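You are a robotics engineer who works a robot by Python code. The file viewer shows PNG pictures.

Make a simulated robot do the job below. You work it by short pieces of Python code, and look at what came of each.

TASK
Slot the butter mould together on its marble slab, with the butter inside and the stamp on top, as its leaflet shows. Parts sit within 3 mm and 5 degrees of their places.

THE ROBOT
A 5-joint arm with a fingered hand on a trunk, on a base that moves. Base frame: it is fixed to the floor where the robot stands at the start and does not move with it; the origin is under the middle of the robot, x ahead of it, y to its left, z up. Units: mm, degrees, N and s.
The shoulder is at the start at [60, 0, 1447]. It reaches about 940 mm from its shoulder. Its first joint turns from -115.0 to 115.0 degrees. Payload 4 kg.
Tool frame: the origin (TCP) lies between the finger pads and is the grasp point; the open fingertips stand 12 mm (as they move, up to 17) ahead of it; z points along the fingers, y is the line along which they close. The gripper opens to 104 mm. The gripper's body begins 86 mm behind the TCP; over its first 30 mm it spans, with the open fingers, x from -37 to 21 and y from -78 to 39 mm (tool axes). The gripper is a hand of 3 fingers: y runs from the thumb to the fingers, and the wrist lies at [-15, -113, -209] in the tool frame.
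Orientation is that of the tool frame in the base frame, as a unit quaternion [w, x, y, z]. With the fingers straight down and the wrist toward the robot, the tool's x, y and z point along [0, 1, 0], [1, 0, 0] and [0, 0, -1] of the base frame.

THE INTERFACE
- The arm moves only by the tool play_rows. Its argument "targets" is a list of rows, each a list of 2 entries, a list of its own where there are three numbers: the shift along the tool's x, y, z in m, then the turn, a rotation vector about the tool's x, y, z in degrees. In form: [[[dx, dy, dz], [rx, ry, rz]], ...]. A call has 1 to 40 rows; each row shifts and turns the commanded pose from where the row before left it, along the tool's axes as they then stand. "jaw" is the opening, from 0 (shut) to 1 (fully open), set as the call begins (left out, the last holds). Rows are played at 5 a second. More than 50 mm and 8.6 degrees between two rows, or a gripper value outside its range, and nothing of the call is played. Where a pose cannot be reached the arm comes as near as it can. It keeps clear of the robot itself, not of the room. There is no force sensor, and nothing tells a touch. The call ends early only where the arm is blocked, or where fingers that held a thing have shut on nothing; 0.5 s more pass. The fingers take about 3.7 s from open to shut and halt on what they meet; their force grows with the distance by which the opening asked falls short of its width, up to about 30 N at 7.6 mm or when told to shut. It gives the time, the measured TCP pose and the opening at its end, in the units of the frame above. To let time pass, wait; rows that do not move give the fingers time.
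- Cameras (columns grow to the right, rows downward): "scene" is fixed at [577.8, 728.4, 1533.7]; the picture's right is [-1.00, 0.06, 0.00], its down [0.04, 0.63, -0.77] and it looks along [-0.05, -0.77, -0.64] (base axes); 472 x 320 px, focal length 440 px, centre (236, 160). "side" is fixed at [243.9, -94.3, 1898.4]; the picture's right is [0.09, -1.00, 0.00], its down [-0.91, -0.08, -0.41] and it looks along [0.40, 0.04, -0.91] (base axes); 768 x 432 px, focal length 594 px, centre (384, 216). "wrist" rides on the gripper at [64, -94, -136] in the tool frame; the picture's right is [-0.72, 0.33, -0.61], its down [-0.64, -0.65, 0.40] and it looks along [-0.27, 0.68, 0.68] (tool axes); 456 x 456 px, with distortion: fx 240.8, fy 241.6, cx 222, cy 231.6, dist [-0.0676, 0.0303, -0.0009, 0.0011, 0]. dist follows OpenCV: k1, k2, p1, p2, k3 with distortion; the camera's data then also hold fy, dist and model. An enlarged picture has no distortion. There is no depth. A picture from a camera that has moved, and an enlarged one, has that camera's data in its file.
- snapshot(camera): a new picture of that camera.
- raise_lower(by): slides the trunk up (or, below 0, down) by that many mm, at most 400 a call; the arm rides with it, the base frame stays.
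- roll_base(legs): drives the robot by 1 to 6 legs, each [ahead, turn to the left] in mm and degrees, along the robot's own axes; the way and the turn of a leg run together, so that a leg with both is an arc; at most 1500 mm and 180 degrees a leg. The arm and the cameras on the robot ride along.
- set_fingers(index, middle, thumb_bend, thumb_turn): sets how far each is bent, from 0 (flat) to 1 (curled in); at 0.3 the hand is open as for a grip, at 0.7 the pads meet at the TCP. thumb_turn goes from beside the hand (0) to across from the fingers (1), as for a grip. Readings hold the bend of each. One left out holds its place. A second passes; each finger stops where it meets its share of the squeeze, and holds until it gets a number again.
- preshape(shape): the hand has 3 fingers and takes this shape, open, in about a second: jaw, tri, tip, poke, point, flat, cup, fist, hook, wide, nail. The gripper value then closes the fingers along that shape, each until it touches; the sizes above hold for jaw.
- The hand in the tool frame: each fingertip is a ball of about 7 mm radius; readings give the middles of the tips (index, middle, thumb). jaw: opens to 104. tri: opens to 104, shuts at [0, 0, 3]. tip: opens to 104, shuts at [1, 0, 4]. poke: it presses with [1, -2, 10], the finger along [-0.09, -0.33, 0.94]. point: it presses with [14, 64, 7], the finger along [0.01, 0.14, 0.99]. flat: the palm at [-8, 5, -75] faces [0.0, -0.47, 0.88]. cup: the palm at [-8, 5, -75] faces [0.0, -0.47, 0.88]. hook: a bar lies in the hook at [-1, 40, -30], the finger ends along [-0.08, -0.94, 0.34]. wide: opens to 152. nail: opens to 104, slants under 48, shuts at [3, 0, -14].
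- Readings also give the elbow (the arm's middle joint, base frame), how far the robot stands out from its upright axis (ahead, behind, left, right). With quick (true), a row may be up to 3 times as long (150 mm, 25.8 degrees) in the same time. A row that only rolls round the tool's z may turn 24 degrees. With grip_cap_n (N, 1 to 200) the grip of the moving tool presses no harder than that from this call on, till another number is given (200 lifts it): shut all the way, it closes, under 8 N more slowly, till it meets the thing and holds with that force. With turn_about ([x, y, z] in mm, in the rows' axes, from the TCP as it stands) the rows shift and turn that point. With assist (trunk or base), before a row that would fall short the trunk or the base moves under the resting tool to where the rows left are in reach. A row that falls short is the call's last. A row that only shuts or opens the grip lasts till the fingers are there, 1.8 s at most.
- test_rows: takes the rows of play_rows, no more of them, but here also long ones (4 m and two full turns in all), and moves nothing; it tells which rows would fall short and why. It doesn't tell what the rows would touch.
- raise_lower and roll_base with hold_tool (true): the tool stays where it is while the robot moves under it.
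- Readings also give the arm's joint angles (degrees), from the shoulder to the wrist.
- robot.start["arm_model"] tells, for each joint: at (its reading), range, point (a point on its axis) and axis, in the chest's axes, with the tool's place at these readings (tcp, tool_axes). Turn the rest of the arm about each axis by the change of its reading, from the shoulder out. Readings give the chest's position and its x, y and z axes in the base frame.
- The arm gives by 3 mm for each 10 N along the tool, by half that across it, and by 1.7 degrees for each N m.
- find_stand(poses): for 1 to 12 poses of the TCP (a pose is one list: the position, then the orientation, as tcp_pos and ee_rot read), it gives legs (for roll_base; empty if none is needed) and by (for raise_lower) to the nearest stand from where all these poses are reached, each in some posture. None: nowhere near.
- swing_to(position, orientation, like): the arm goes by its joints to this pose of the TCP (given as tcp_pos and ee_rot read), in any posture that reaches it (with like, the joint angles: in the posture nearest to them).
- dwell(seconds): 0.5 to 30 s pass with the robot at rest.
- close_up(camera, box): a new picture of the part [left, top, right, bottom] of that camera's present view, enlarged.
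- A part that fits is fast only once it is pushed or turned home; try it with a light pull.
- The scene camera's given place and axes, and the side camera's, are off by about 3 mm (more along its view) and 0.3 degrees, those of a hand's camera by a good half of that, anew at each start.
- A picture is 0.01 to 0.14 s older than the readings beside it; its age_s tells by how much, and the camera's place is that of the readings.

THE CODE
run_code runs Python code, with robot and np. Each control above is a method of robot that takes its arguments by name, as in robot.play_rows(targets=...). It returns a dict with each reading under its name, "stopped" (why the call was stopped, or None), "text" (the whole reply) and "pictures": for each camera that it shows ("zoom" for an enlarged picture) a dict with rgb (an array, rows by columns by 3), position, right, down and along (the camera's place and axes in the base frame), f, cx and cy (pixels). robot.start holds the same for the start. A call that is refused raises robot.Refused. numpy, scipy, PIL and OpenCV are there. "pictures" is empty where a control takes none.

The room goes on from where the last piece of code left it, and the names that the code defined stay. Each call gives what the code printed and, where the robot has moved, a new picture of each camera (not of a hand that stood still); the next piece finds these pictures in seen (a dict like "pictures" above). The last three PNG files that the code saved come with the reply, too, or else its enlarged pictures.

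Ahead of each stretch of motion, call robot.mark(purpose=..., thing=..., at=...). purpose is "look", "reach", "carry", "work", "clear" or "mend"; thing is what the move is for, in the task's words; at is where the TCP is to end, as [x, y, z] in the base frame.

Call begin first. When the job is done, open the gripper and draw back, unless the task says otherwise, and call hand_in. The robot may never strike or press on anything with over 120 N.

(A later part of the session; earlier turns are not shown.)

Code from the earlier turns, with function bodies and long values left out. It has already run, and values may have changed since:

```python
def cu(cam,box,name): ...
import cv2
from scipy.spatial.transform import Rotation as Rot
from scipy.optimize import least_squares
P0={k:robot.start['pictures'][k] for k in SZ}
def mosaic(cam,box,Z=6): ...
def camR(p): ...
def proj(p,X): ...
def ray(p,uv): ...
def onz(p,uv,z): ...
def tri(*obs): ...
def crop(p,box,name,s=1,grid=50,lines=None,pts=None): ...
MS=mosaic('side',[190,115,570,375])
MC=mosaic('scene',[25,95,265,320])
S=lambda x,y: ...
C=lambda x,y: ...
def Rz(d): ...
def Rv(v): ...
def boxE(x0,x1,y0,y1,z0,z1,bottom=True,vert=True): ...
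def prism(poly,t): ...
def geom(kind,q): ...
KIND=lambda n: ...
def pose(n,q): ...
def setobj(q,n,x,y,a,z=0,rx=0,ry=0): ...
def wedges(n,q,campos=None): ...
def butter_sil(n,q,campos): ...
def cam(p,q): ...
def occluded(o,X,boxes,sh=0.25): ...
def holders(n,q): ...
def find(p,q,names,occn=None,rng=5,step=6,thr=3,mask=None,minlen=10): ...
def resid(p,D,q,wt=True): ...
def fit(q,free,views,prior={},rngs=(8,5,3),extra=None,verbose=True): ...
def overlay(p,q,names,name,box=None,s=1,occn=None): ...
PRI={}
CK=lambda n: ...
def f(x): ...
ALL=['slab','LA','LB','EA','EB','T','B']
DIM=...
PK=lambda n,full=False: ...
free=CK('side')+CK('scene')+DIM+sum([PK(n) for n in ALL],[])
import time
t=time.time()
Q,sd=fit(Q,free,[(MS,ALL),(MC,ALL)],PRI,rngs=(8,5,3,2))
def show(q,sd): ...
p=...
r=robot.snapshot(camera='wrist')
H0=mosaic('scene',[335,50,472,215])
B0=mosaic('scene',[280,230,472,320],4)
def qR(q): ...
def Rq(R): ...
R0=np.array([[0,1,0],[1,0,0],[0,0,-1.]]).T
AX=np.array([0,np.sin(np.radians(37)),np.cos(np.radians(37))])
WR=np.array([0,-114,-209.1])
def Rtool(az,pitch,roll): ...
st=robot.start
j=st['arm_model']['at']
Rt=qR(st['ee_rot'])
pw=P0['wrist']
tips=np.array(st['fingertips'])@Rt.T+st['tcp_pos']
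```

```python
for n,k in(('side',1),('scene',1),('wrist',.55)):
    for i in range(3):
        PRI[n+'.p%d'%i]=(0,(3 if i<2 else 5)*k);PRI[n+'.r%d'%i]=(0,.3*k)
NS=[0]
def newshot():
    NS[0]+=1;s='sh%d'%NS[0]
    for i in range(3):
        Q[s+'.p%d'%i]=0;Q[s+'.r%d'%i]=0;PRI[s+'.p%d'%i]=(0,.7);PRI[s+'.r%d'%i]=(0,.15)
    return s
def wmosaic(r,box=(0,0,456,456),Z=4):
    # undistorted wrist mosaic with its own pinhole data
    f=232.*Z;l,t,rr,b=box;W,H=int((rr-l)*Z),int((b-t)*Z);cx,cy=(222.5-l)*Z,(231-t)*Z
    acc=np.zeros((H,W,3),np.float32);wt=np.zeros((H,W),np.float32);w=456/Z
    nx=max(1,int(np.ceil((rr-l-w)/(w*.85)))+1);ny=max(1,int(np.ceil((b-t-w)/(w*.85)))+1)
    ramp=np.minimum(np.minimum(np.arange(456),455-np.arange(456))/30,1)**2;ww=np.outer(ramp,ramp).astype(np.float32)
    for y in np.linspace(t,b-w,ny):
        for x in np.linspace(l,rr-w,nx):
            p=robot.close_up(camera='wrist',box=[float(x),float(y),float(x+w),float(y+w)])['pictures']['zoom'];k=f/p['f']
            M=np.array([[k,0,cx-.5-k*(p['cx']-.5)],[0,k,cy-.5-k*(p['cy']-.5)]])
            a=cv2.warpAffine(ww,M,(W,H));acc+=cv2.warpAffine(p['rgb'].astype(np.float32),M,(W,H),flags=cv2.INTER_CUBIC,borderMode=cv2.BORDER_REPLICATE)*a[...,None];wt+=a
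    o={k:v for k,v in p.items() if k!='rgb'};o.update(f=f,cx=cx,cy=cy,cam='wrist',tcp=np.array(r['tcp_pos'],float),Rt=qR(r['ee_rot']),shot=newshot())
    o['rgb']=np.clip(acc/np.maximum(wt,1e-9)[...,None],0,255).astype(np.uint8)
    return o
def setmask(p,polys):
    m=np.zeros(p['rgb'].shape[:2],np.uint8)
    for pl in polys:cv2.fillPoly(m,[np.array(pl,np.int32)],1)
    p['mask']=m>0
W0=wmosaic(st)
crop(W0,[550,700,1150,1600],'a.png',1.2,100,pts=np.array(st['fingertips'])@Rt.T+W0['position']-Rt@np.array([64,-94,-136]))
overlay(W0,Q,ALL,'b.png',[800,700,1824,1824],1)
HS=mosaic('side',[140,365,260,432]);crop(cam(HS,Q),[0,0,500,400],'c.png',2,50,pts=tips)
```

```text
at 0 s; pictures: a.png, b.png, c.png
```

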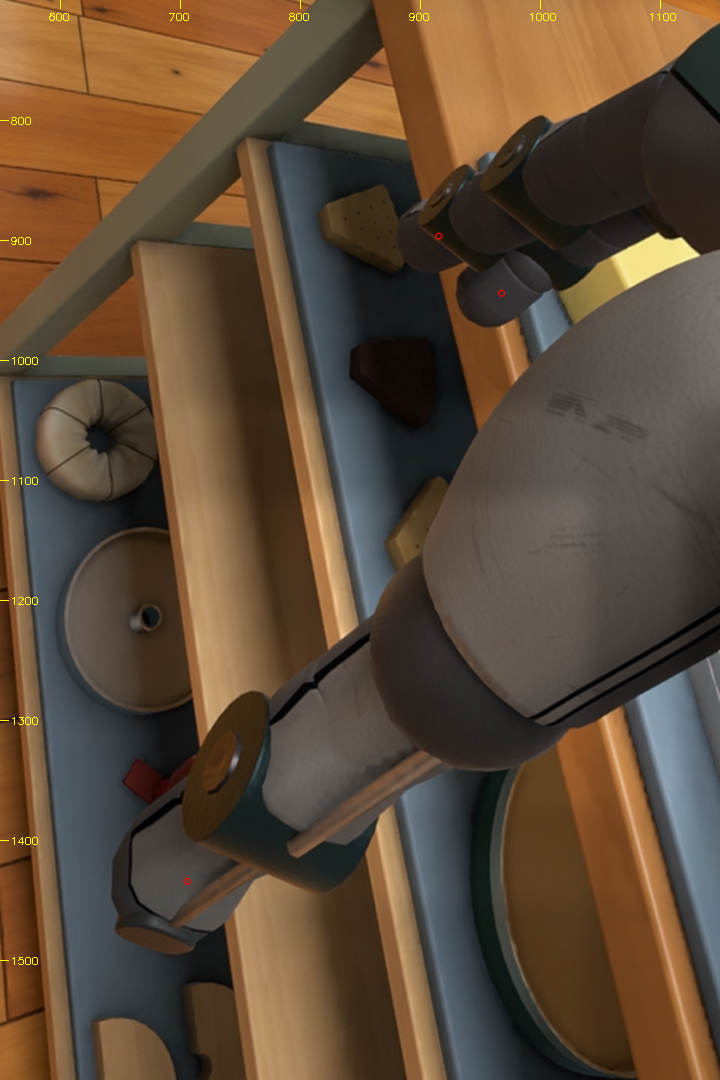

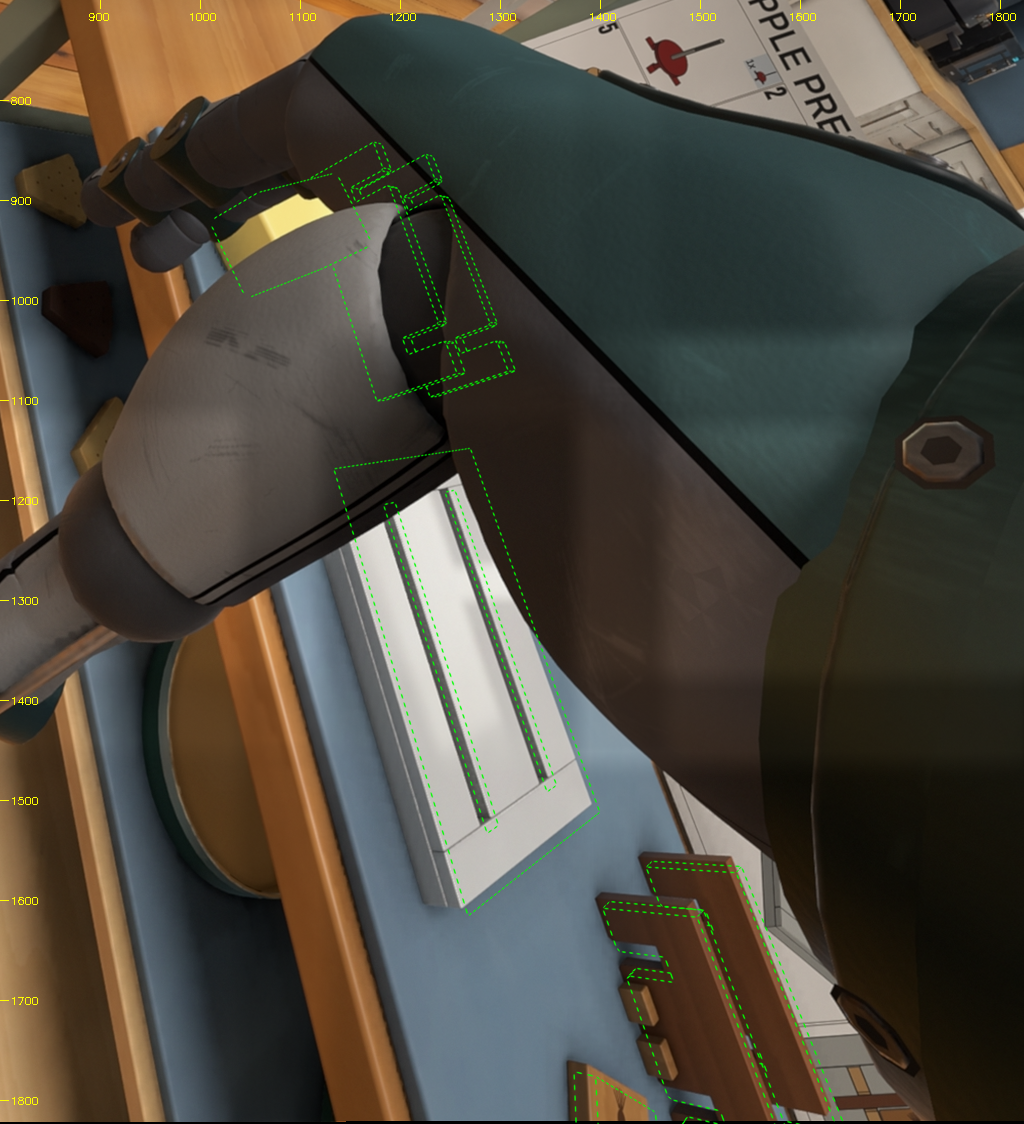

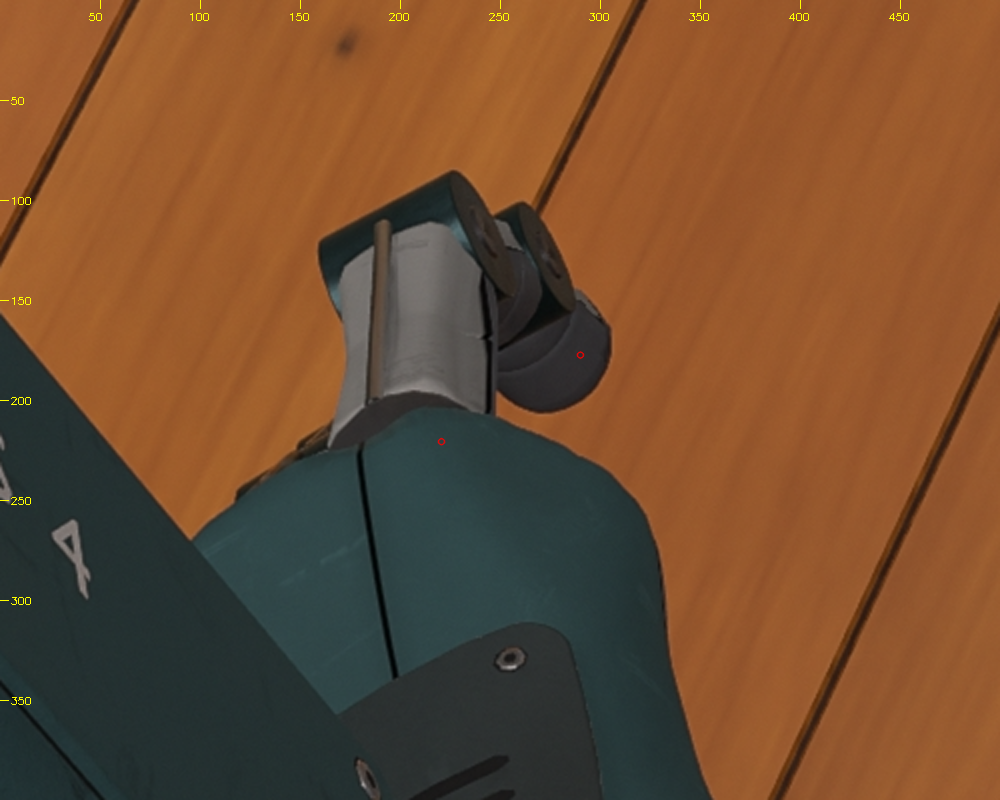

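```python
PTS=[]
def addpt(p,X,uv,sig,shot=None,tcp=None):PTS.append((p,np.array(X,float),np.array(uv,float),sig,shot,tcp))
def extra(q):
    r=[]
    for p,X,uv,sig,s,tcp in PTS:
        if s:X=tcp+Rv([q[s+'.r%d'%i] for i in range(3)])@(X-tcp)+[q[s+'.p%d'%i] for i in range(3)]
        r+=list((proj(cam(p,q),X)[0]-uv)/sig)
    return np.array(r)
s0=W0['shot'];tc=W0['tcp']
for X_,uv in zip(tips,[(193,882),(139,856),(424,699)]):addpt(H0,X_,uv,3,s0,tc)
addpt(HS,tips[1],(272,172),3.5,s0,tc)
tw=np.array(st['fingertips'])@Rt.T+W0['position']-Rt@np.array([64,-94,-136])
for X_,uv,sg in zip(tw,[(908,900),(960,942),(700,1425)],(3,2.5,7)):addpt(W0,X_,uv,sg,s0,tc)
m=np.ones(W0['rgb'].shape[:2],np.uint8);cv2.fillPoly(m,[np.array([(1100,1280),(1250,1185),(1310,1325),(1420,1450),(1555,1570),(1600,1700),(1660,1815),(1100,1815)],np.int32)],0);W0['mask']=m>0
Q['wrist.r0']=-0.35;Q['wrist.r1']=0.3
FREE0=CK('side')+CK('scene')+CK('wrist')+DIM+sum([PK(n) for n in ALL],[])
VIEWS=[(MS,ALL),(MC,ALL),(W0,['slab','EA','EB','T'],ALL)]
Q,sd=fit(Q,FREE0+CK(s0),VIEWS,PRI,rngs=(7,4,3,2),extra=extra);show(Q,sd);print(extra(Q))
overlay(W0,Q,ALL,'b.png',[1100,1100,1824,1824],1.3)
```

```text
fit n,med px: [(1806, 0.17), (1543, 0.14), (626, 0.31)]
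side.p0=-1.52(1.30)  side.p1=3.74(1.35)  side.p2=-3.69(2.80)  side.r0=0.08(0.05)  side.r1=0.59(0.04)  side.r2=0.54(0.07)  scene.p0=-3.68(1.29)  scene.p1=-1.91(0.85)  scene.p2=6.52(2.58)  scene.r0=0.10(0.02)  scene.r1=0.58(0.06)  scene.r2=0.38(0.06)  wrist.p0=1.08(0.51)  wrist.p1=-0.80(0.55)  wrist.p2=-2.55(0.94)  wrist.r0=-0.25(0.11)  wrist.r1=0.23(0.11)  wrist.r2=0.24(0.11)  z0=810.64(1.24)  sL=209.58(0.71)  sW=149.65(0.52)  sH=21.22(0.13)  gL=162.76(0.55)  gW=11.76(0.08)  gS=66.96(0.24)  lL=159.56(0.54)  lH=59.31(0.22)  lT=9.80(0.05)  lS=106.92(0.36)  lN=11.03(0.06)  lD=27.01(0.13)  eL=119.85(0.41)  eH=51.36(0.19)  eT=9.81(0.07)  eS=67.00(0.24)  eN=11.43(0.08)  eD=25.94(0.14)  tL=93.15(0.33)  tW=53.18(0.21)  tH=11.02(0.12)  bL=92.57(0.32)  bW=52.51(0.21)  bH=43.18(0.24)  slab.x=636.41(1.37)  slab.y=-45.37(1.17)  slab.a=73.98(0.08)  LA.x=784.81(1.74)  LA.y=145.79(1.02)  LA.a=73.99(0.08)  LB.x=722.38(1.55)  LB.y=163.75(0.96)  LB.a=74.00(0.08)  EA.x=721.29(1.74)  EA.y=-293.52(1.85)  EA.a=74.05(0.09)  EB.x=658.78(1.56)  EB.y=-275.51(1.78)  EB.a=74.00(0.09)  T.x=562.01(1.34)  T.y=-286.27(1.79)  T.a=36.82(0.11)  B.x=661.61(1.37)  B.y=206.95(0.92)  B.a=-0.71(0.13)  sh1.p0=0.10(0.67)  sh1.p1=0.37(0.67)  sh1.p2=0.05(0.69)  sh1.r0=-0.09(0.11)  sh1.r1=0.08(0.11)  sh1.r2=-0.26(0.11)
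[ 0.35  0.11  0.21 -0.96  0.04 -0.44  0.92 -0.16 -0.35 -1.18 -0.46  0.43  0.12  0.19]
at 0 s; pictures: b.png
```

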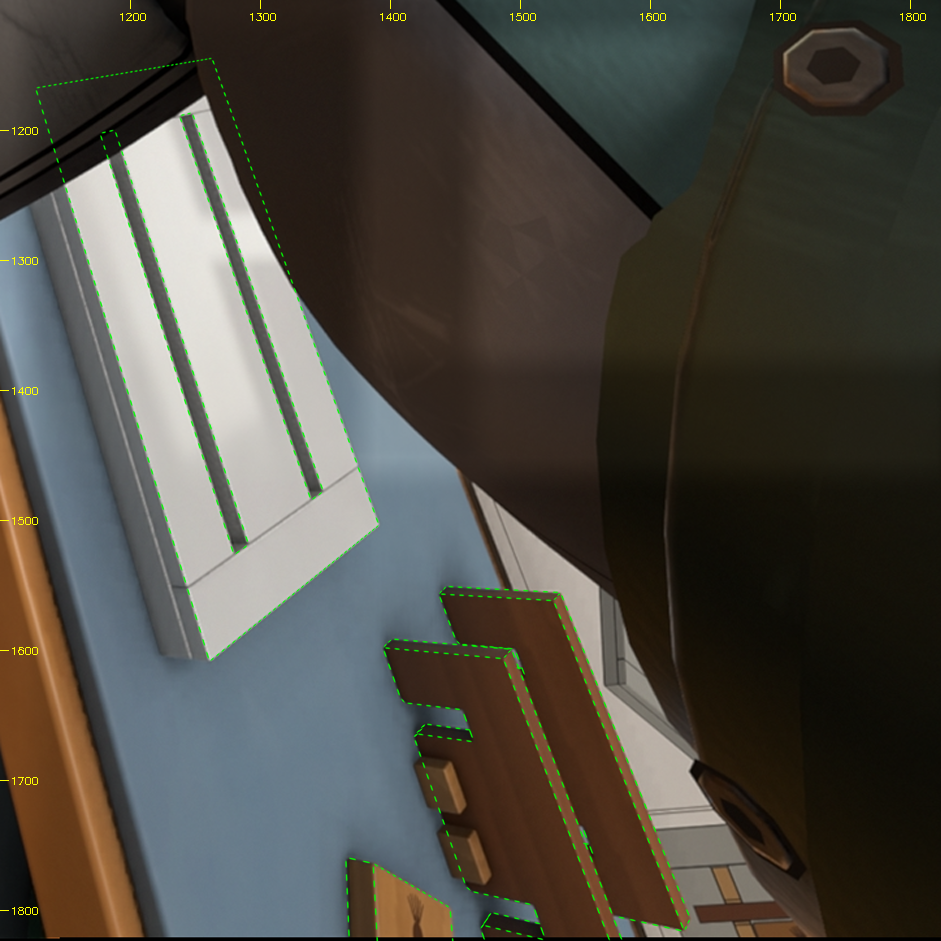

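```python
TH=74.0
U=Rz(TH)[:,0];V=Rz(TH-90)[:,0];Z=np.array([0,0,1.])
uv=lambda X:np.array([np.dot(X[:2],U[:2]),np.dot(X[:2],V[:2])]+list(X[2:]))
xy=lambda u,v,z=0:U*u+V*v+Z*z
for n in ALL:print(n,uv(pose(n,Q)[0]))
ps=dict(P0['side']);ps['cam']='side';ps=cam(ps,Q)
for px in[(121,232),(609,410),(659,168),(229,97),(408,154),(421,162),(618,228)]:print(uv(onz(ps,px,806)))
def drive_sim(b,legs):
    x,y,h=b
    for s,t in legs:
        th=np.radians(t);c=s*np.sinc(th/2/np.pi);a=np.radians(h)+th/2
        x+=c*np.cos(a);y+=c*np.sin(a);h+=t
    return np.array([x,y,h])
def shoulder_of(b):return np.array([b[0]+60*np.cos(np.radians(b[2])),b[1]+60*np.sin(np.radians(b[2]))])
def base_of(r):
    c=np.array(r['chest position']);b=np.array(r['robot x, y, heading']);ax=r['chest axes'][0]
    return np.array([(c[0]+b[0])/2,(c[1]+b[1])/2,np.degrees(np.arctan2(ax[1],ax[0]))])
uL=uv(pose('LA',Q)[0])[0]
s=least_squares(lambda x:uv(shoulder_of(drive_sim([0,0,0],[[x[0],TH],[x[1],0]])))-[uL,130],[200,100])
legs=[[float(s.x[0]),TH],[float(s.x[1]),0.]];print(legs)
g=pose('LA',Q)[0]+Z*(Q['lH']-16)
robot.mark(purpose='reach',thing='first long side board',at=g.tolist())
r=robot.roll_base(legs=legs);print(r['text']);print(uv(shoulder_of(base_of(r))),base_of(r))
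```

```text
slab [131.8  624.26 810.64]
LA [356.46 714.22 810.64]
LB [356.52 649.26 810.64]
EA [-83.34 774.25 810.64]
EB [-83.25 709.2  810.64]
T [-120.27  619.15  810.64]
B [381.3  578.94 810.64]
[617.55 499.3  806.  ]
[-362.83  501.54  806.  ]
[-363.53 1019.63  806.  ]
[560.66 865.2  806.  ]
[141.6 867.1 806. ]
[109.56 858.43 806.  ]
[-309.44  853.63  806.  ]
[[231.79090665453552, 74.0], [123.94599549270752, 0.0]]
clock: 4.8
tcp_pos: [120.9, 563.2, 1019.8]
ee_rot: [-0.003, -0.157, 0.988, -0.001]
grip_width: 103.7
shape: jaw
bend: [0.3, 0.3, 0.3, 0.97]
fingertips: [[6.4, 58.3, 3.1], [-11.5, 59.6, 4.3], [-0.3, -59.0, 1.8]]
joint angles: [-35.1, 67.1, 0.0, 146.7, 0.0, -70.8, 0.6]
elbow: [121.6, 618.1, 1544.5]
trunk travel left (down, up): [-960.0, 30.0]
robot x, y, heading: [205.7, 248.2, 73.7]
stands out: [413.0, 286.0, 326.0, 326.0]
chest position: [207.3, 251.4, 1446.6]
chest axes: [[0.2828, 0.9592, -0.0012], [-0.9592, 0.2828, -0.0003], [0.0001, 0.0012, 1.0]]
[357.04 130.09] [206.5  249.8   73.57]
at 5 s; pictures: scene, wrist, side
```

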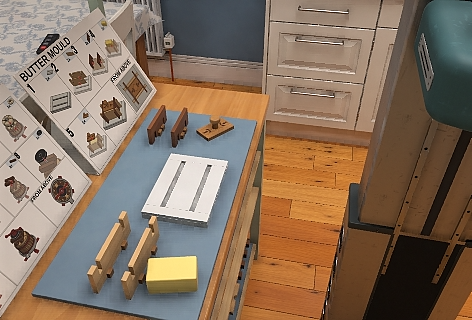

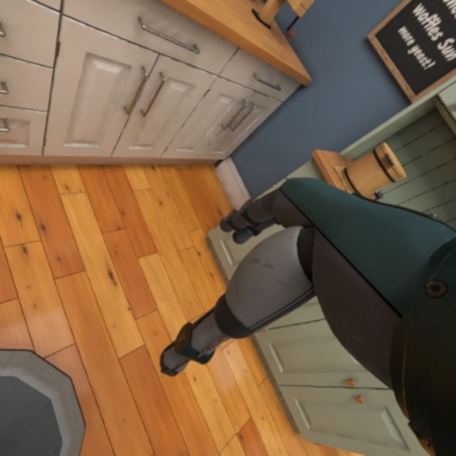

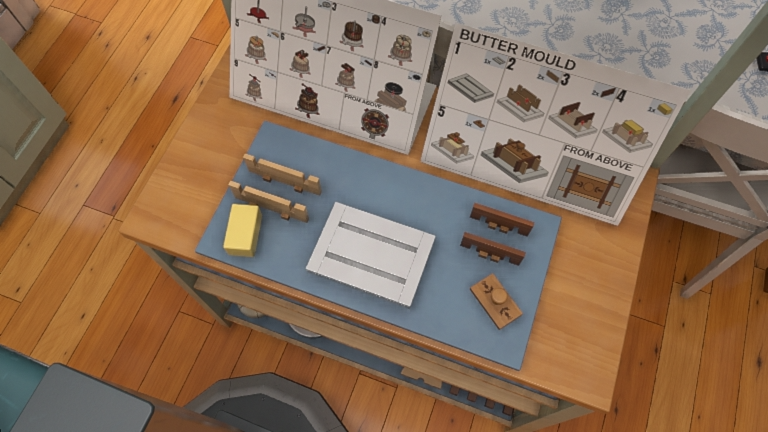

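```python
G={}
def cfg2pose(c,SH=None):
    SH=G['SH'] if SH is None else SH
    R=Rtool(c[0],c[3],c[4]);a=np.radians(c[0])
    return np.array([SH[0]+c[1]*np.cos(a),SH[1]+c[1]*np.sin(a),c[2]])-R@WR,R
rv=lambda R:np.degrees(Rot.from_matrix(R).as_rotvec())
def pose2cfg(p,R,SH=None,W=None,pt=np.zeros(3)):
    SH=G['SH'] if SH is None else SH
    W=np.eye(3) if W is None else W
    w=p+R@WR;d=w[:2]-SH;az=np.degrees(np.arctan2(d[1],d[0]));a=Rz(-az)@R@AX
    pit=np.degrees(np.arctan2(a[0],a[2]))%360;ro=rv(Rtool(az,pit,0).T@R)@AX
    def f(c):
        pp,RR=cfg2pose(c,SH);return np.r_[(pp+RR@pt-p-R@pt)*20,W@rv(RR@R.T)]
    return least_squares(f,[az,np.linalg.norm(d),w[2],pit,ro]).x
def sync(r):
    # estimate shoulder and commanded pose after a base or trunk move
    p,R=np.array(r['tcp_pos'],float),qR(r['ee_rot']);b=base_of(r);G['base']=b
    G['SH']=shoulder_of(b);G['zs']=r['chest position'][2]
    G['cfg']=pose2cfg(p,R);G['p'],G['R']=cfg2pose(G['cfg']);G['r']=r
def mkrows(poses):
    p,R=G['p'],G['R'];rows=[]
    for pp,RR in poses:
        rows.append([(R.T@(pp-p)/1000).tolist(),rv(R.T@RR).tolist()]);p,R=pp,RR
    return rows
def report(r):
    p,R=np.array(r['tcp_pos']),qR(r['ee_rot'])
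    print('t',r['clock'],'stopped',r['stopped'],'| tcp uvz',uv(p),'err',uv(p-G['p']),'rot err',uv(rv(R@G['R'].T)),'| grip',r['grip_width'],r['fingertips'],'| j',r['joint angles'],'zs',r['chest position'][2])
def play(cfgs,test=False,**kw):
    poses=[cfg2pose(c) for c in cfgs];rows=mkrows(poses)
    if test:
        print(len(rows),'rows, max',max(np.linalg.norm(a) for a,b in rows)*1000,max(np.linalg.norm(b) for a,b in rows),robot.test_rows(targets=rows)['text']);return
    r=robot.play_rows(targets=rows,**kw)
    G['cfg']=np.array(cfgs[-1]);G['p'],G['R']=poses[-1];G['r']=r;report(r)
    if r['stopped']:print(r['text'])
    return r
def ease(n,k=.3):
    t=(np.arange(n)+.5)/n;v=np.sin(np.pi/2*np.minimum(np.minimum(t,1-t)/k,1));return np.cumsum(v)/v.sum()
def bez(P,s):
    P=[np.array(p,float) for p in P]
    while len(P)>1:P=[a+(b-a)*s for a,b in zip(P,P[1:])]
    return P[0]
def timed(fn,vmax=40,wmax=7,k=.3,nmin=2):
    ss=np.linspace(0,1,121);ps=[cfg2pose(fn(s)) for s in ss]
    d=np.r_[0,np.cumsum([max(np.linalg.norm(b[0]-a[0])/vmax,np.linalg.norm(rv(a[1].T@b[1]))/wmax,1e-9) for a,b in zip(ps,ps[1:])])]
    n=max(nmin,int(np.ceil(d[-1]/(1-2*k*(1-2/np.pi)))))
    return [fn(np.interp(e*d[-1],d,ss)) for e in ease(n,k)]
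sync(r)
RL=Rz(TH-90)@R0
topL=Q['z0']+Q['lH']
pre=xy(*uv(pose('LA',Q)[0])[:2],topL+28)
c1=pose2cfg(pre,RL);c0=G['cfg'];print(c0,c1)
ca=c0+(c1-c0)*[.5,.1,0,.5,.5];cb=c0+(c1-c0)*[1,.55,0,1,1];cc_=c1+[0,0,75,0,0]
path=timed(lambda s:bez([c0,ca,cb,cc_,c1],s),46,8,.2)
print(np.array([uv(cfg2pose(c)[0]) for c in path]))
t=robot.test_rows(targets=mkrows([cfg2pose(c) for c in path]));print(t['text'])
if 'row' not in str(t.get('would fall short','')):
    r=play(path,jaw=0.36);print(r['text'])
```

```text
[ 111.46  161.95 1229.06  143.1     3.06] [ -16.05  470.13 1107.05  143.     -0.04]
[[ 578.8   -34.65 1019.8 ]
 [ 590.31  -21.51 1019.8 ]
 [ 607.1     0.31 1019.8 ]
 [ 626.08   30.11 1019.76]
 [ 643.95   66.06 1019.65]
 [ 658.21  105.46 1019.43]
 [ 668.13  147.64 1019.06]
 [ 673.19  191.7  1018.5 ]
 [ 673.18  236.08 1017.73]
 [ 668.27  280.18 1016.72]
 [ 658.71  323.5  1015.42]
 [ 644.82  365.63 1013.81]
 [ 626.95  406.21 1011.84]
 [ 605.48  444.99 1009.42]
 [ 580.84  481.8  1006.49]
 [ 553.44  516.55 1002.93]
 [ 523.75  549.26  998.57]
 [ 492.25  580.09  993.16]
 [ 459.54  609.31  986.28]
 [ 426.42  637.42  977.17]
 [ 394.73  664.88  964.4 ]
 [ 370.07  689.92  946.5 ]
 [ 358.34  707.71  923.88]
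 [ 356.5   713.78  904.88]
 [ 356.46  714.22  897.95]]
would fall short: row 15 (row 15: the arm can't take that pose from this posture; short by 48.0 mm and 5.0 degrees; no clear posture reaches the last pose from here; with assist the robot looks for a place from which the rows are in reach)
fingertips at the last pose, as now bent (base frame): [[840.0, 125.0, 907.0], [836.0, 109.0, 906.0], [726.0, 153.0, 906.0]]
at 5 s; pictures: scene, wrist, side
```

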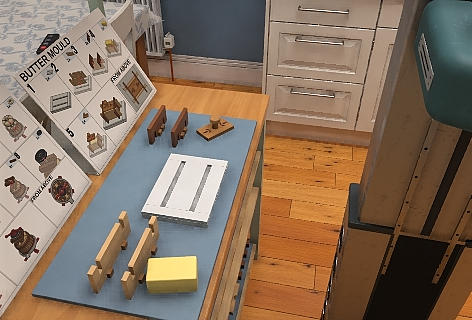

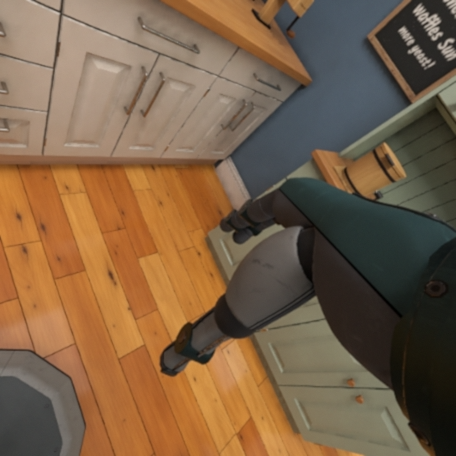

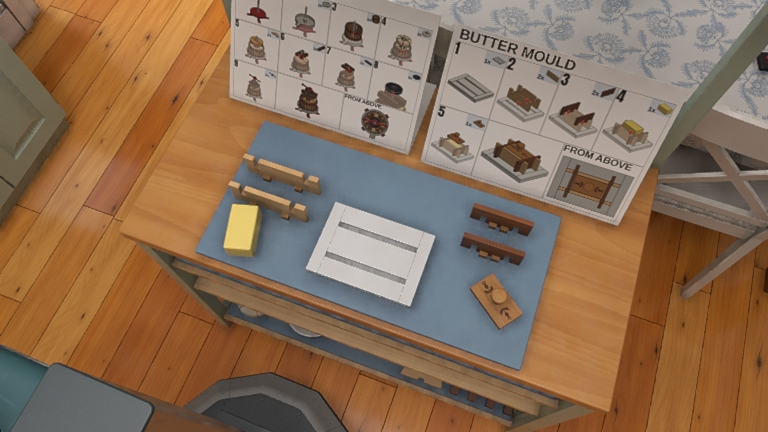

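```python
am=st['arm_model'];Ra=np.array(am['tool_axes']).T
WR=(np.array(am['point'][5])-am['tcp'])@Ra;print(WR,np.array(am['axis'][6])@Ra*100)
sync(r);print(G['cfg'],r['joint angles'])
# the board's length leaves the grip place free; see what lean a middle grip needs
for du in (0,5,10,15):
    c=pose2cfg(pre+U*du,RL,W=np.array([U,V*.01,Z]));print(du,c,uv(rv(cfg2pose(c)[1]@RL.T)))
```

```text
[ -15.1  -113.44 -209.21] [ 0.   60.18 79.87]
[ 108.62  161.83 1229.02  143.06    0.67] [-35.1, 67.1, 0.0, 146.7, 0.0, -70.8, 0.6]
0 [ -17.43  470.84 1107.41  142.99   -1.79] [ 0.   -1.08 -0.  ]
5 [ -16.97  470.76 1107.34  142.99   -1.22] [ 0.   -0.73 -0.  ]
10 [ -16.52  470.71 1107.26  143.     -0.65] [ 0.   -0.39 -0.  ]
15 [ -16.06  470.69 1107.17  143.     -0.08] [ 0.   -0.05 -0.  ]
at 5 s; pictures: none, as the robot has not moved
```

```python
def okrows(path):
    t=robot.test_rows(targets=mkrows([cfg2pose(c) for c in path]));s=str(t.get('would fall short',''))
    bad='row ' in s and '(' in s
    if bad or G.get('verb',1):print(t['text'])
    return not bad
def go(path,**kw):
    if okrows(path):return play(path,**kw)
    raise RuntimeError('path not reachable')
WL=np.array([U,V*.01,Z])
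c1=pose2cfg(pre,RL,W=WL);c0=G['cfg']
ca=c0+(c1-c0)*[.5,.1,0,.5,.5];cb=c0+(c1-c0)*[1,.55,0,1,1];cc_=c1+[0,0,75,0,0]
path=timed(lambda s:bez([c0,ca,cb,cc_,c1],s),46,8,.2)
r=go(path,jaw=0.36);print(r['text'])
```

```text
every row is in reach
fingertips at the last pose, as now bent (base frame): [[844.0, 136.0, 895.0], [840.0, 119.0, 894.0], [730.0, 162.0, 896.0]]
t 10.3 stopped None | tcp uvz [358.54 717.78 898.7 ] err [2.07 3.56 0.75] rot err [0.05 0.25 0.06] | grip 37.2 [[6.0, 25.2, 4.2], [-11.2, 26.3, 4.3], [-0.2, -26.2, 3.0]] | j [90.9, 85.1, 0.0, 79.2, 0.0, -21.2, -1.7] zs 1447.2
clock: 10.3
tcp_pos: [788.8, 146.8, 898.7]
ee_rot: [0.004, 0.798, 0.602, -0.006]
grip_width: 37.2
shape: jaw
bend: [0.56, 0.56, 0.55, 1.0]
fingertips: [[6.0, 25.2, 4.2], [-11.2, 26.3, 4.3], [-0.2, -26.2, 3.0]]
joint angles: [90.9, 85.1, 0.0, 79.2, 0.0, -21.2, -1.7]
elbow: [547.4, 204.9, 1439.3]
joints allow a turn about the tool's z of: [0.0, 0.0]
trunk travel left (down, up): [-960.0, 30.0]
robot x, y, heading: [205.7, 248.2, 73.7]
stands out: [286.0, 286.0, 326.0, 649.0]
chest position: [207.9, 249.0, 1447.2]
chest axes: [[0.2828, 0.9592, 0.0001], [-0.9592, 0.2828, 0.0001], [0.0001, -0.0001, 1.0]]
at 10 s; pictures: scene, wrist, side
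```

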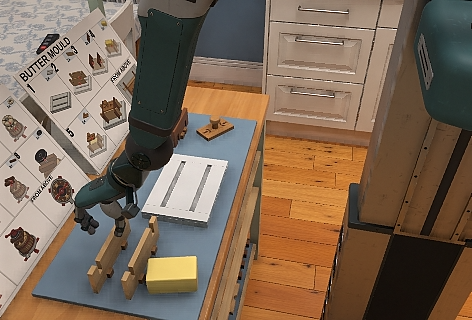

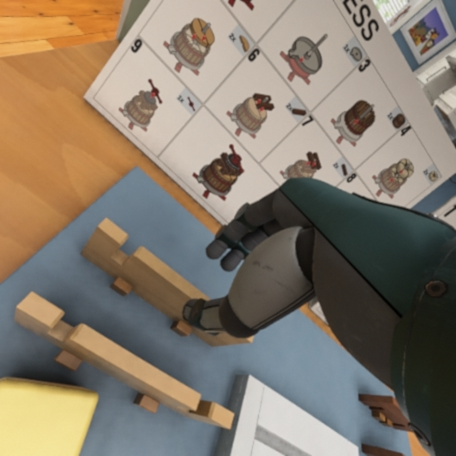

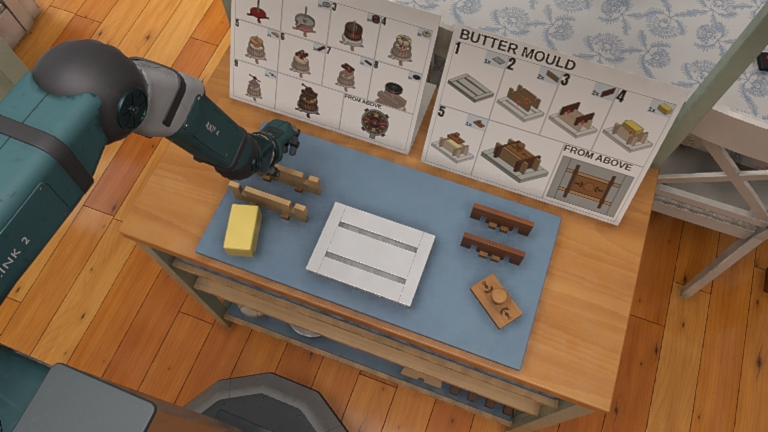

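```python
W1=wmosaic(r)
HM=[(800,980),(960,790),(1150,695),(1824,880),(1824,1824),(1630,1824),(1550,1570),(1380,1440),(1230,1240),(1000,1370),(900,1360),(760,1335),(715,1270),(740,1185),(890,1170),(910,1100)]
setmask(W1,[HM])
H1=mosaic('scene',[60,130,180,260])
tips=np.array(r['fingertips'])@qR(r['ee_rot']).T+r['tcp_pos']
print((W1['position']-r['tcp_pos'])@qR(r['ee_rot']))
q1,sd=fit(Q,CK(W1['shot']),[(W1,ALL)],PRI,rngs=(16,10,6,3));show(q1,sd)
overlay(W1,q1,ALL,'a.png',[0,700,1824,1824],.7)
crop(cam(H1,Q),[0,0,720,780],'b.png',1.5,50,pts=np.vstack([tips,W1['position']]))
tw=np.array(r['fingertips'])@W1['Rt'].T+W1['position']-W1['Rt']@np.array([64,-94,-136])
crop(cam(W1,Q),[680,900,1080,1400],'c.png',2,50,pts=tw)
```

```text
[  63.3   -95.8  -134.15]
fit n,med px: [(961, 0.43)]
sh2.p0=-0.29(0.02)  sh2.p1=-4.29(0.02)  sh2.p2=-0.50(0.05)  sh2.r0=0.09(0.01)  sh2.r1=0.21(0.02)  sh2.r2=-0.27(0.00)
at 10 s; pictures: a.png, b.png, c.png
```

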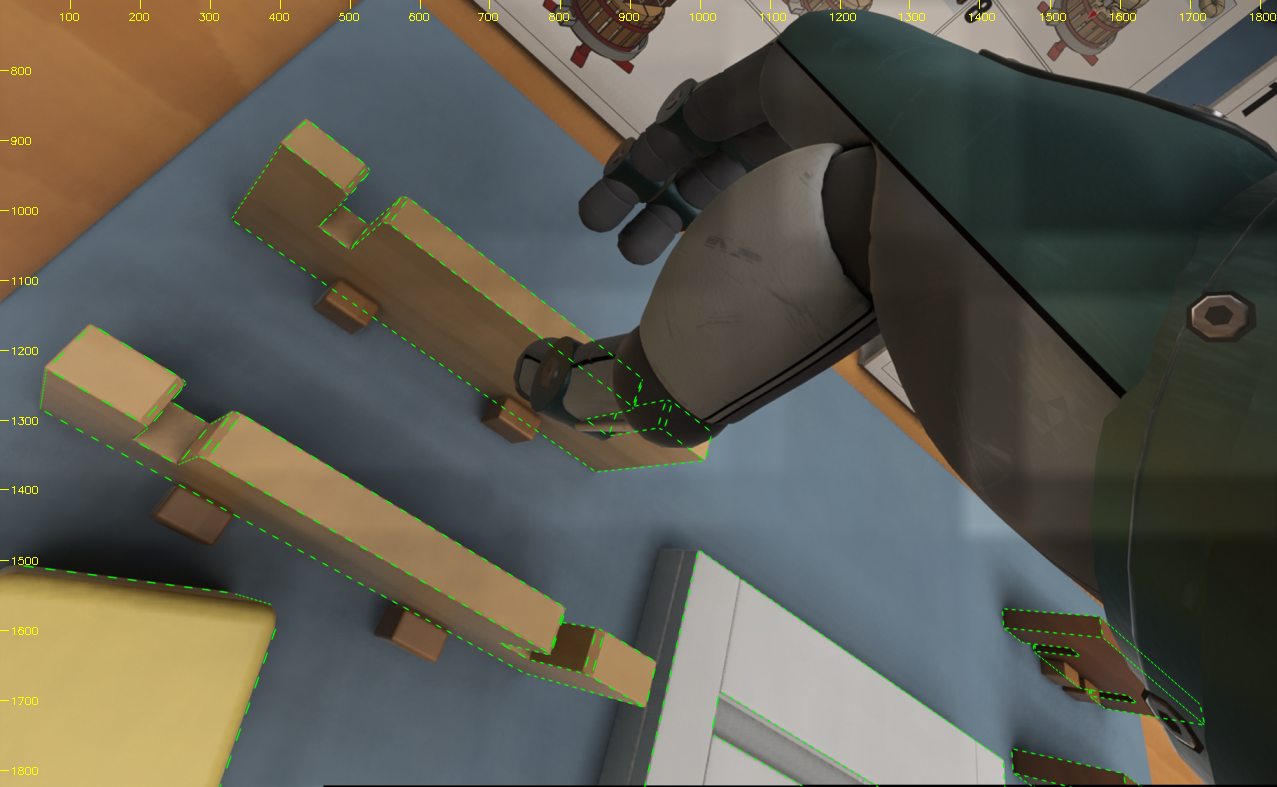

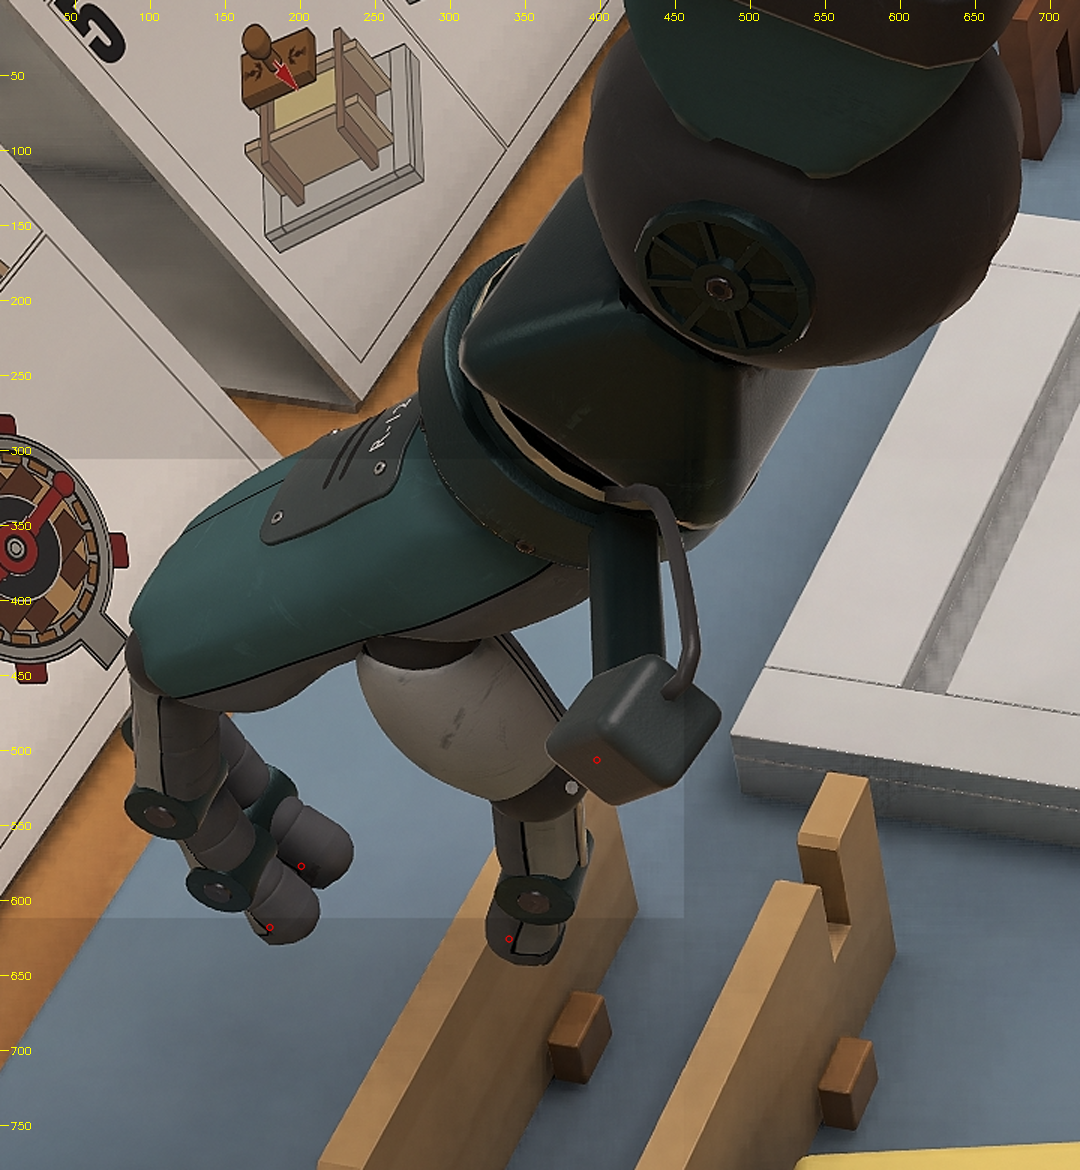

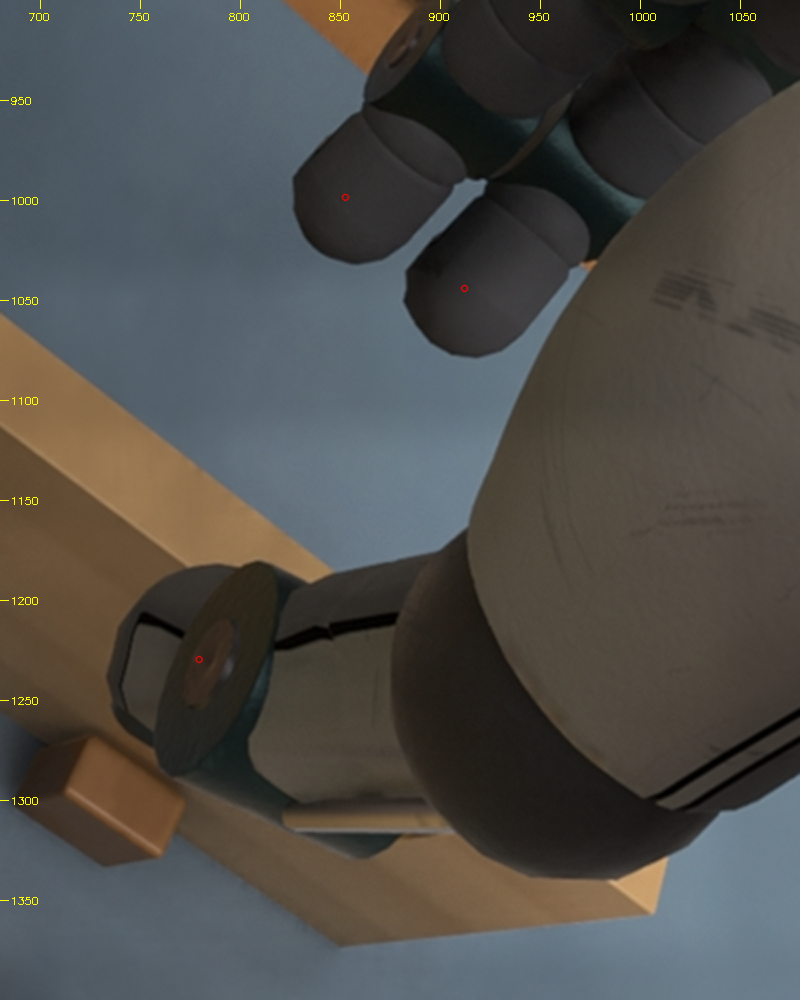

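```python
def fit(q,free,views,prior={},rngs=(8,5,3),extra=None,verbose=True,its=3):
    q=dict(q);pk=[k for k in prior if k in free]
    for rng in rngs:
        Ds=[find(v[0],q,v[1],v[2] if len(v)>2 else None,rng=rng*v[0].get('rk',1)) for v in views]
        x0=np.array([q[k] for k in free],float);sc=max(1,rng/2.5)
        def f(x):
            q.update(zip(free,x))
            a=np.concatenate([resid(v[0],D,q)/v[0].get('sig',.7) for v,D in zip(views,Ds)])
            return np.concatenate([a,[(q[k]-prior[k][0])/prior[k][1] for k in pk],(x-x0)/100,extra(q) if extra else []]),len(a)
        w0=np.concatenate([np.concatenate([d[2] for d in D.values()]) if D else [] for D in Ds])
        x=x0.copy()
        for it in range(its-1):
            r0,n=f(x);J=np.stack([(f(x+1e-5*e)[0]-r0)/1e-5 for e in np.eye(len(x))],1);dx=np.zeros(len(x))
            for k in range(12):
                rr=r0+J@dx;w=np.ones(len(rr));w[:n]=1/(1+(rr[:n]/w0/(sc*(2 if k<3 else 1)))**2)
                H=J.T@(J*w[:,None]);dx=-np.linalg.solve(H,J.T@(w*r0))
            x+=dx
        f(x)
    sd=np.sqrt(np.diag(np.linalg.inv(H)))
    if verbose:print('fit n,med px:',[(len(resid(v[0],D,q)),round(float(np.median(np.abs(resid(v[0],D,q,False)))),2)) if D else None for v,D in zip(views,Ds)])
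    return q,dict(zip(free,sd))
CAMP=np.array([64,-94,-136.])
CAMR=(W0['Rt'].T@camR(W0)+W1['Rt'].T@camR(W1))/2
print(rv((W0['Rt'].T@camR(W0)).T@(W1['Rt'].T@camR(W1))))
def fuse(Wp):
    if 'fused' in Wp:return
    t=(Wp['tcp']+Wp['position']-Wp['Rt']@CAMP)/2;Wp['raw']=(Wp['tcp'],Wp['position']-Wp['Rt']@CAMP);Wp['tcp']=t;Wp['position']=t+Wp['Rt']@CAMP;Wp['fused']=1;Wp['sig']=1.4;Wp['rk']=1.5
for k in CK(W1['shot']):Q[k]=q1[k]
for Wp in(W0,W1):
    old=Wp['position'].copy();fuse(Wp)
    for i in range(3):Q[Wp['shot']+'.p%d'%i]-=(Wp['position']-old)[i]
r1=r;PTS.clear()
def tipobs(Wp,r,p,obs):
    t=np.array(r['fingertips'])@Wp['Rt'].T+Wp['tcp']
    for X_,o in zip(t,obs):
        if o:addpt(p,X_,o[:2],o[2],Wp['shot'],Wp['tcp'])
tipobs(W0,st,H0,[(193,882,3),(139,856,3),(424,699,3)]);tipobs(W0,st,HS,[None,(272,172,3.5)])
tipobs(W0,st,W0,[(908,900,3),(960,942,2.5),(700,1425,7)])
tipobs(W1,r1,H1,[(189,606,2),(212,568,2),(350,618,2)]);tipobs(W1,r1,W1,[(860,996,2),(917,1043,2),(787,1231,5)])
VIEWS=[(MS,ALL),(MC,ALL),(W0,['slab','EA','EB','T'],ALL),(W1,['slab','LA','LB','B'],ALL)]
SHOTS=[W0,W1]
Q,sd=fit(Q,FREE0+sum([CK(w['shot']) for w in SHOTS],[]),VIEWS,PRI,rngs=(3,2,2),extra=extra);show(Q,sd);print(extra(Q))
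```

```text
[-0.1   0.22 -0.22]
fit n,med px: [(1795, 0.14), (1544, 0.12), (625, 0.36), (971, 0.33)]
side.p0=2.86(1.17)  side.p1=-0.15(1.05)  side.p2=-2.86(1.91)  side.r0=0.02(0.04)  side.r1=0.17(0.05)  side.r2=-0.00(0.08)  scene.p0=1.68(1.14)  scene.p1=-0.98(0.65)  scene.p2=3.67(1.51)  scene.r0=0.08(0.02)  scene.r1=0.14(0.07)  scene.r2=-0.04(0.06)  wrist.p0=0.70(0.37)  wrist.p1=-0.10(0.39)  wrist.p2=-2.77(0.70)  wrist.r0=-0.12(0.10)  wrist.r1=0.03(0.09)  wrist.r2=-0.01(0.10)  z0=811.19(0.82)  sL=209.63(0.42)  sW=149.56(0.31)  sH=21.16(0.11)  gL=162.80(0.33)  gW=11.78(0.07)  gS=66.97(0.15)  lL=159.68(0.32)  lH=59.40(0.15)  lT=9.83(0.03)  lS=106.98(0.21)  lN=10.98(0.04)  lD=27.01(0.10)  eL=119.77(0.25)  eH=51.43(0.14)  eT=9.81(0.07)  eS=66.93(0.15)  eN=11.43(0.07)  eD=25.95(0.14)  tL=93.33(0.21)  tW=53.11(0.16)  tH=11.05(0.13)  bL=92.66(0.19)  bW=52.46(0.15)  bH=43.29(0.20)  slab.x=638.81(0.65)  slab.y=-41.68(0.80)  slab.a=74.59(0.09)  LA.x=785.18(0.74)  LA.y=151.19(0.70)  LA.a=74.60(0.09)  LB.x=722.57(0.66)  LB.y=168.45(0.65)  LB.a=74.60(0.09)  EA.x=726.19(0.93)  EA.y=-288.71(1.21)  EA.a=74.62(0.10)  EB.x=663.55(0.87)  EB.y=-271.43(1.16)  EB.a=74.60(0.10)  T.x=566.86(0.86)  T.y=-283.36(1.16)  T.a=37.43(0.13)  B.x=661.35(0.62)  B.y=211.04(0.61)  B.a=-0.10(0.12)  sh1.p0=0.56(0.64)  sh1.p1=0.20(0.62)  sh1.p2=0.42(0.57)  sh1.r0=-0.08(0.10)  sh1.r1=-0.05(0.10)  sh1.r2=0.00(0.10)  sh2.p0=-0.46(0.64)  sh2.p1=0.04(0.63)  sh2.p2=-0.47(0.58)  sh2.r0=0.09(0.09)  sh2.r1=0.07(0.10)  sh2.r2=-0.00(0.09)
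[ 0.08 -0.03  0.04 -1.19  0.3   0.08  0.92  0.07  1.28 -1.44  1.38  0.23  0.67 -0.38  0.8   1.26 -0.1   0.13 -0.76 -0.31 -1.3   0.59 -0.15  0.06
 -0.64 -0.8 ]
at 10 s; pictures: none, as the robot has not moved
```

```python
def setTH(a):
    global TH,U,V,RL,WL
    TH=a;U=Rz(TH)[:,0];V=Rz(TH-90)[:,0];RL=Rz(TH-90)@R0;WL=np.array([U,V*.01,Z])
setTH(Q['slab.a'])
def truepose(Wp,q=None):
    q=q or Q;s=Wp['shot'];return Wp['tcp']+[q[s+'.p%d'%i] for i in range(3)],Rv([q[s+'.r%d'%i] for i in range(3)])@Wp['Rt']
def anchor(p,R):
    # take (p,R) as the present pose; shift the shoulder estimate sideways so that it is exactly in reach
    w=p+R@WR;a=(R@AX)[:2];a/=np.linalg.norm(a);n=np.array([-a[1],a[0]]);e=(w[:2]-G['SH'])@n
    G['SH']=G['SH']+n*e;G['cfg']=pose2cfg(p,R);G['p'],G['R']=cfg2pose(G['cfg']);print('anchor',uv(p),'shoulder shift %.1f'%e)
def line(c1,vmax=15,wmax=5,k=.4,c0=None):
    c0=G['cfg'] if c0 is None else c0
    return timed(lambda s:c0+(c1-c0)*s,vmax,wmax,k)
G['verb']=0
anchor(*truepose(W1))
topL=Q['z0']+Q['lH']
g=xy(*uv(pose('LA',Q)[0])[:2],topL-15)
c1=pose2cfg(g,RL,W=WL);c0=G['cfg'];print(uv(g),c0,c1,uv(rv(cfg2pose(c1)[1]@RL.T)))
cm=c1+[0,0,30,0,0]
r=go(timed(lambda s:bez([c0,cm,c1],s),14,5,.4))
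r=play([G['cfg']]*2,jaw=0,grip_cap_n=12);print(r['text'])
```

```text
anchor [350.74 720.05 897.31] shoulder shift -3.5
[354.44 716.75 855.59] [ -16.95  473.55 1106.98  143.14   -1.27] [ -16.59  469.77 1065.01  142.99   -1.47] [ 0.   -0.88 -0.  ]
t 11.6 stopped None | tcp uvz [352.76 717.76 856.4 ] err [-1.68  1.    0.81] rot err [-0.15 -0.24 -0.11] | grip 37.2 [[6.0, 25.2, 4.2], [-11.2, 26.3, 4.3], [-0.2, -26.2, 3.0]] | j [90.5, 92.1, 0.0, 72.4, 0.0, -21.8, -1.8] zs 1447.2
t 13.8 stopped None | tcp uvz [352.66 717.78 856.8 ] err [-1.78  1.03  1.21] rot err [-0.31 -0.22 -0.11] | grip 3.8 [[6.6, 7.6, 3.3], [-11.0, 7.0, 3.8], [-0.1, -12.6, 3.1]] | j [90.6, 92.0, 0.0, 72.5, 0.0, -21.9, -1.9] zs 1447.2
clock: 13.8
tcp_pos: [785.7, 149.2, 856.8]
ee_rot: [0.008, 0.796, 0.605, -0.006]
grip_width: 3.8
shape: jaw
bend: [0.7, 0.69, 0.66, 1.0]
fingertips: [[6.6, 7.6, 3.3], [-11.0, 7.0, 3.8], [-0.1, -12.6, 3.1]]
joint angles: [90.6, 92.0, 0.0, 72.5, 0.0, -21.9, -1.9]
elbow: [545.8, 208.0, 1396.4]
joints allow a turn about the tool's z of: [0.0, 0.0]
trunk travel left (down, up): [-960.0, 30.0]
robot x, y, heading: [205.7, 248.2, 73.7]
stands out: [286.0, 286.0, 326.0, 631.0]
chest position: [208.0, 249.1, 1447.2]
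chest axes: [[0.2828, 0.9592, 0.0], [-0.9592, 0.2828, 0.0002], [0.0002, -0.0001, 1.0]]
at 14 s; pictures: scene, wrist, side
```

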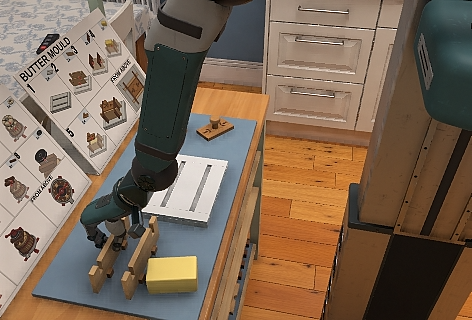

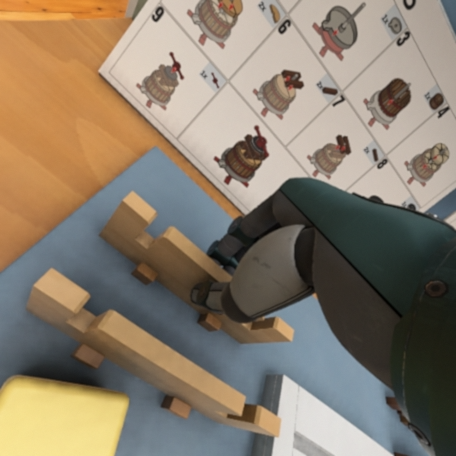

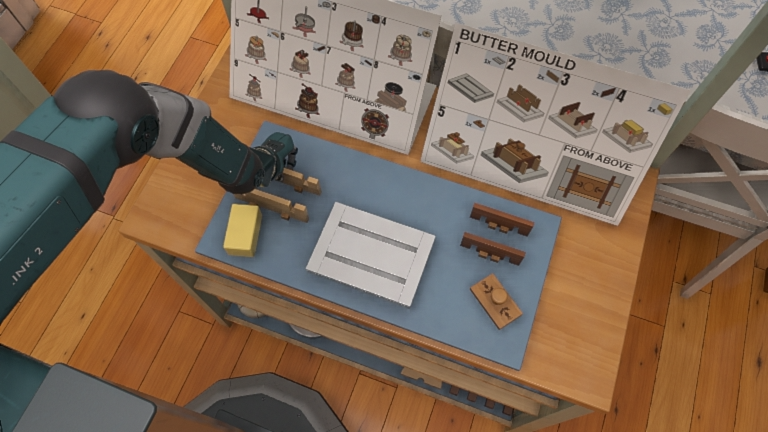

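```python
HM=[(810,985),(960,830),(1150,695),(1824,880),(1824,1824),(1630,1824),(1550,1570),(1380,1440),(1240,1200),(1000,1305),(900,1300),(780,1255),(750,1200),(765,1120),(850,1100),(880,1090)]
def wshot(r,mask=None,Z=4):
    Wp=wmosaic(r,Z=Z);fuse(Wp);setmask(Wp,[mask or HM]);return Wp
W2=wshot(r)
q1,sd=fit(Q,CK(W2['shot']),[(W2,['LB','B','slab'],ALL)],PRI,rngs=(12,8,4,2));show(q1,sd)
q1,sd=fit(q1,PK('LA',1),[(W2,['LA'],ALL)],PRI,rngs=(12,8,4,2));show(q1,sd)
print(uv(truepose(W2,q1)[0]),uv(pose('LA',q1)[0]),[uv(a) for a in W2['raw']])
overlay(W2,q1,ALL,'a.png',[0,700,1400,1824],.9)
H2=mosaic('scene',[65,190,175,310]);overlay(H2,q1,['LA'],'b.png',None,1.5)
```

```text
fit n,med px: [(749, 0.42)]
sh3.p0=-0.10(0.02)  sh3.p1=0.75(0.04)  sh3.p2=0.52(0.11)  sh3.r0=0.01(0.04)  sh3.r1=0.07(0.05)  sh3.r2=-0.04(0.02)
fit n,med px: [(339, 0.3)]
LA.x=785.24(0.10)  LA.y=151.12(0.11)  LA.a=74.41(0.07)  LA.z=0.37(0.14)  LA.rx=-3.06(0.12)  LA.ry=-0.15(0.10)
[353.39 716.73 856.6 ] [354.39 716.83 811.57] [array([352.66, 717.78, 856.8 ]), array([352.73, 716.26, 855.37])]
at 14 s; pictures: a.png, b.png
```

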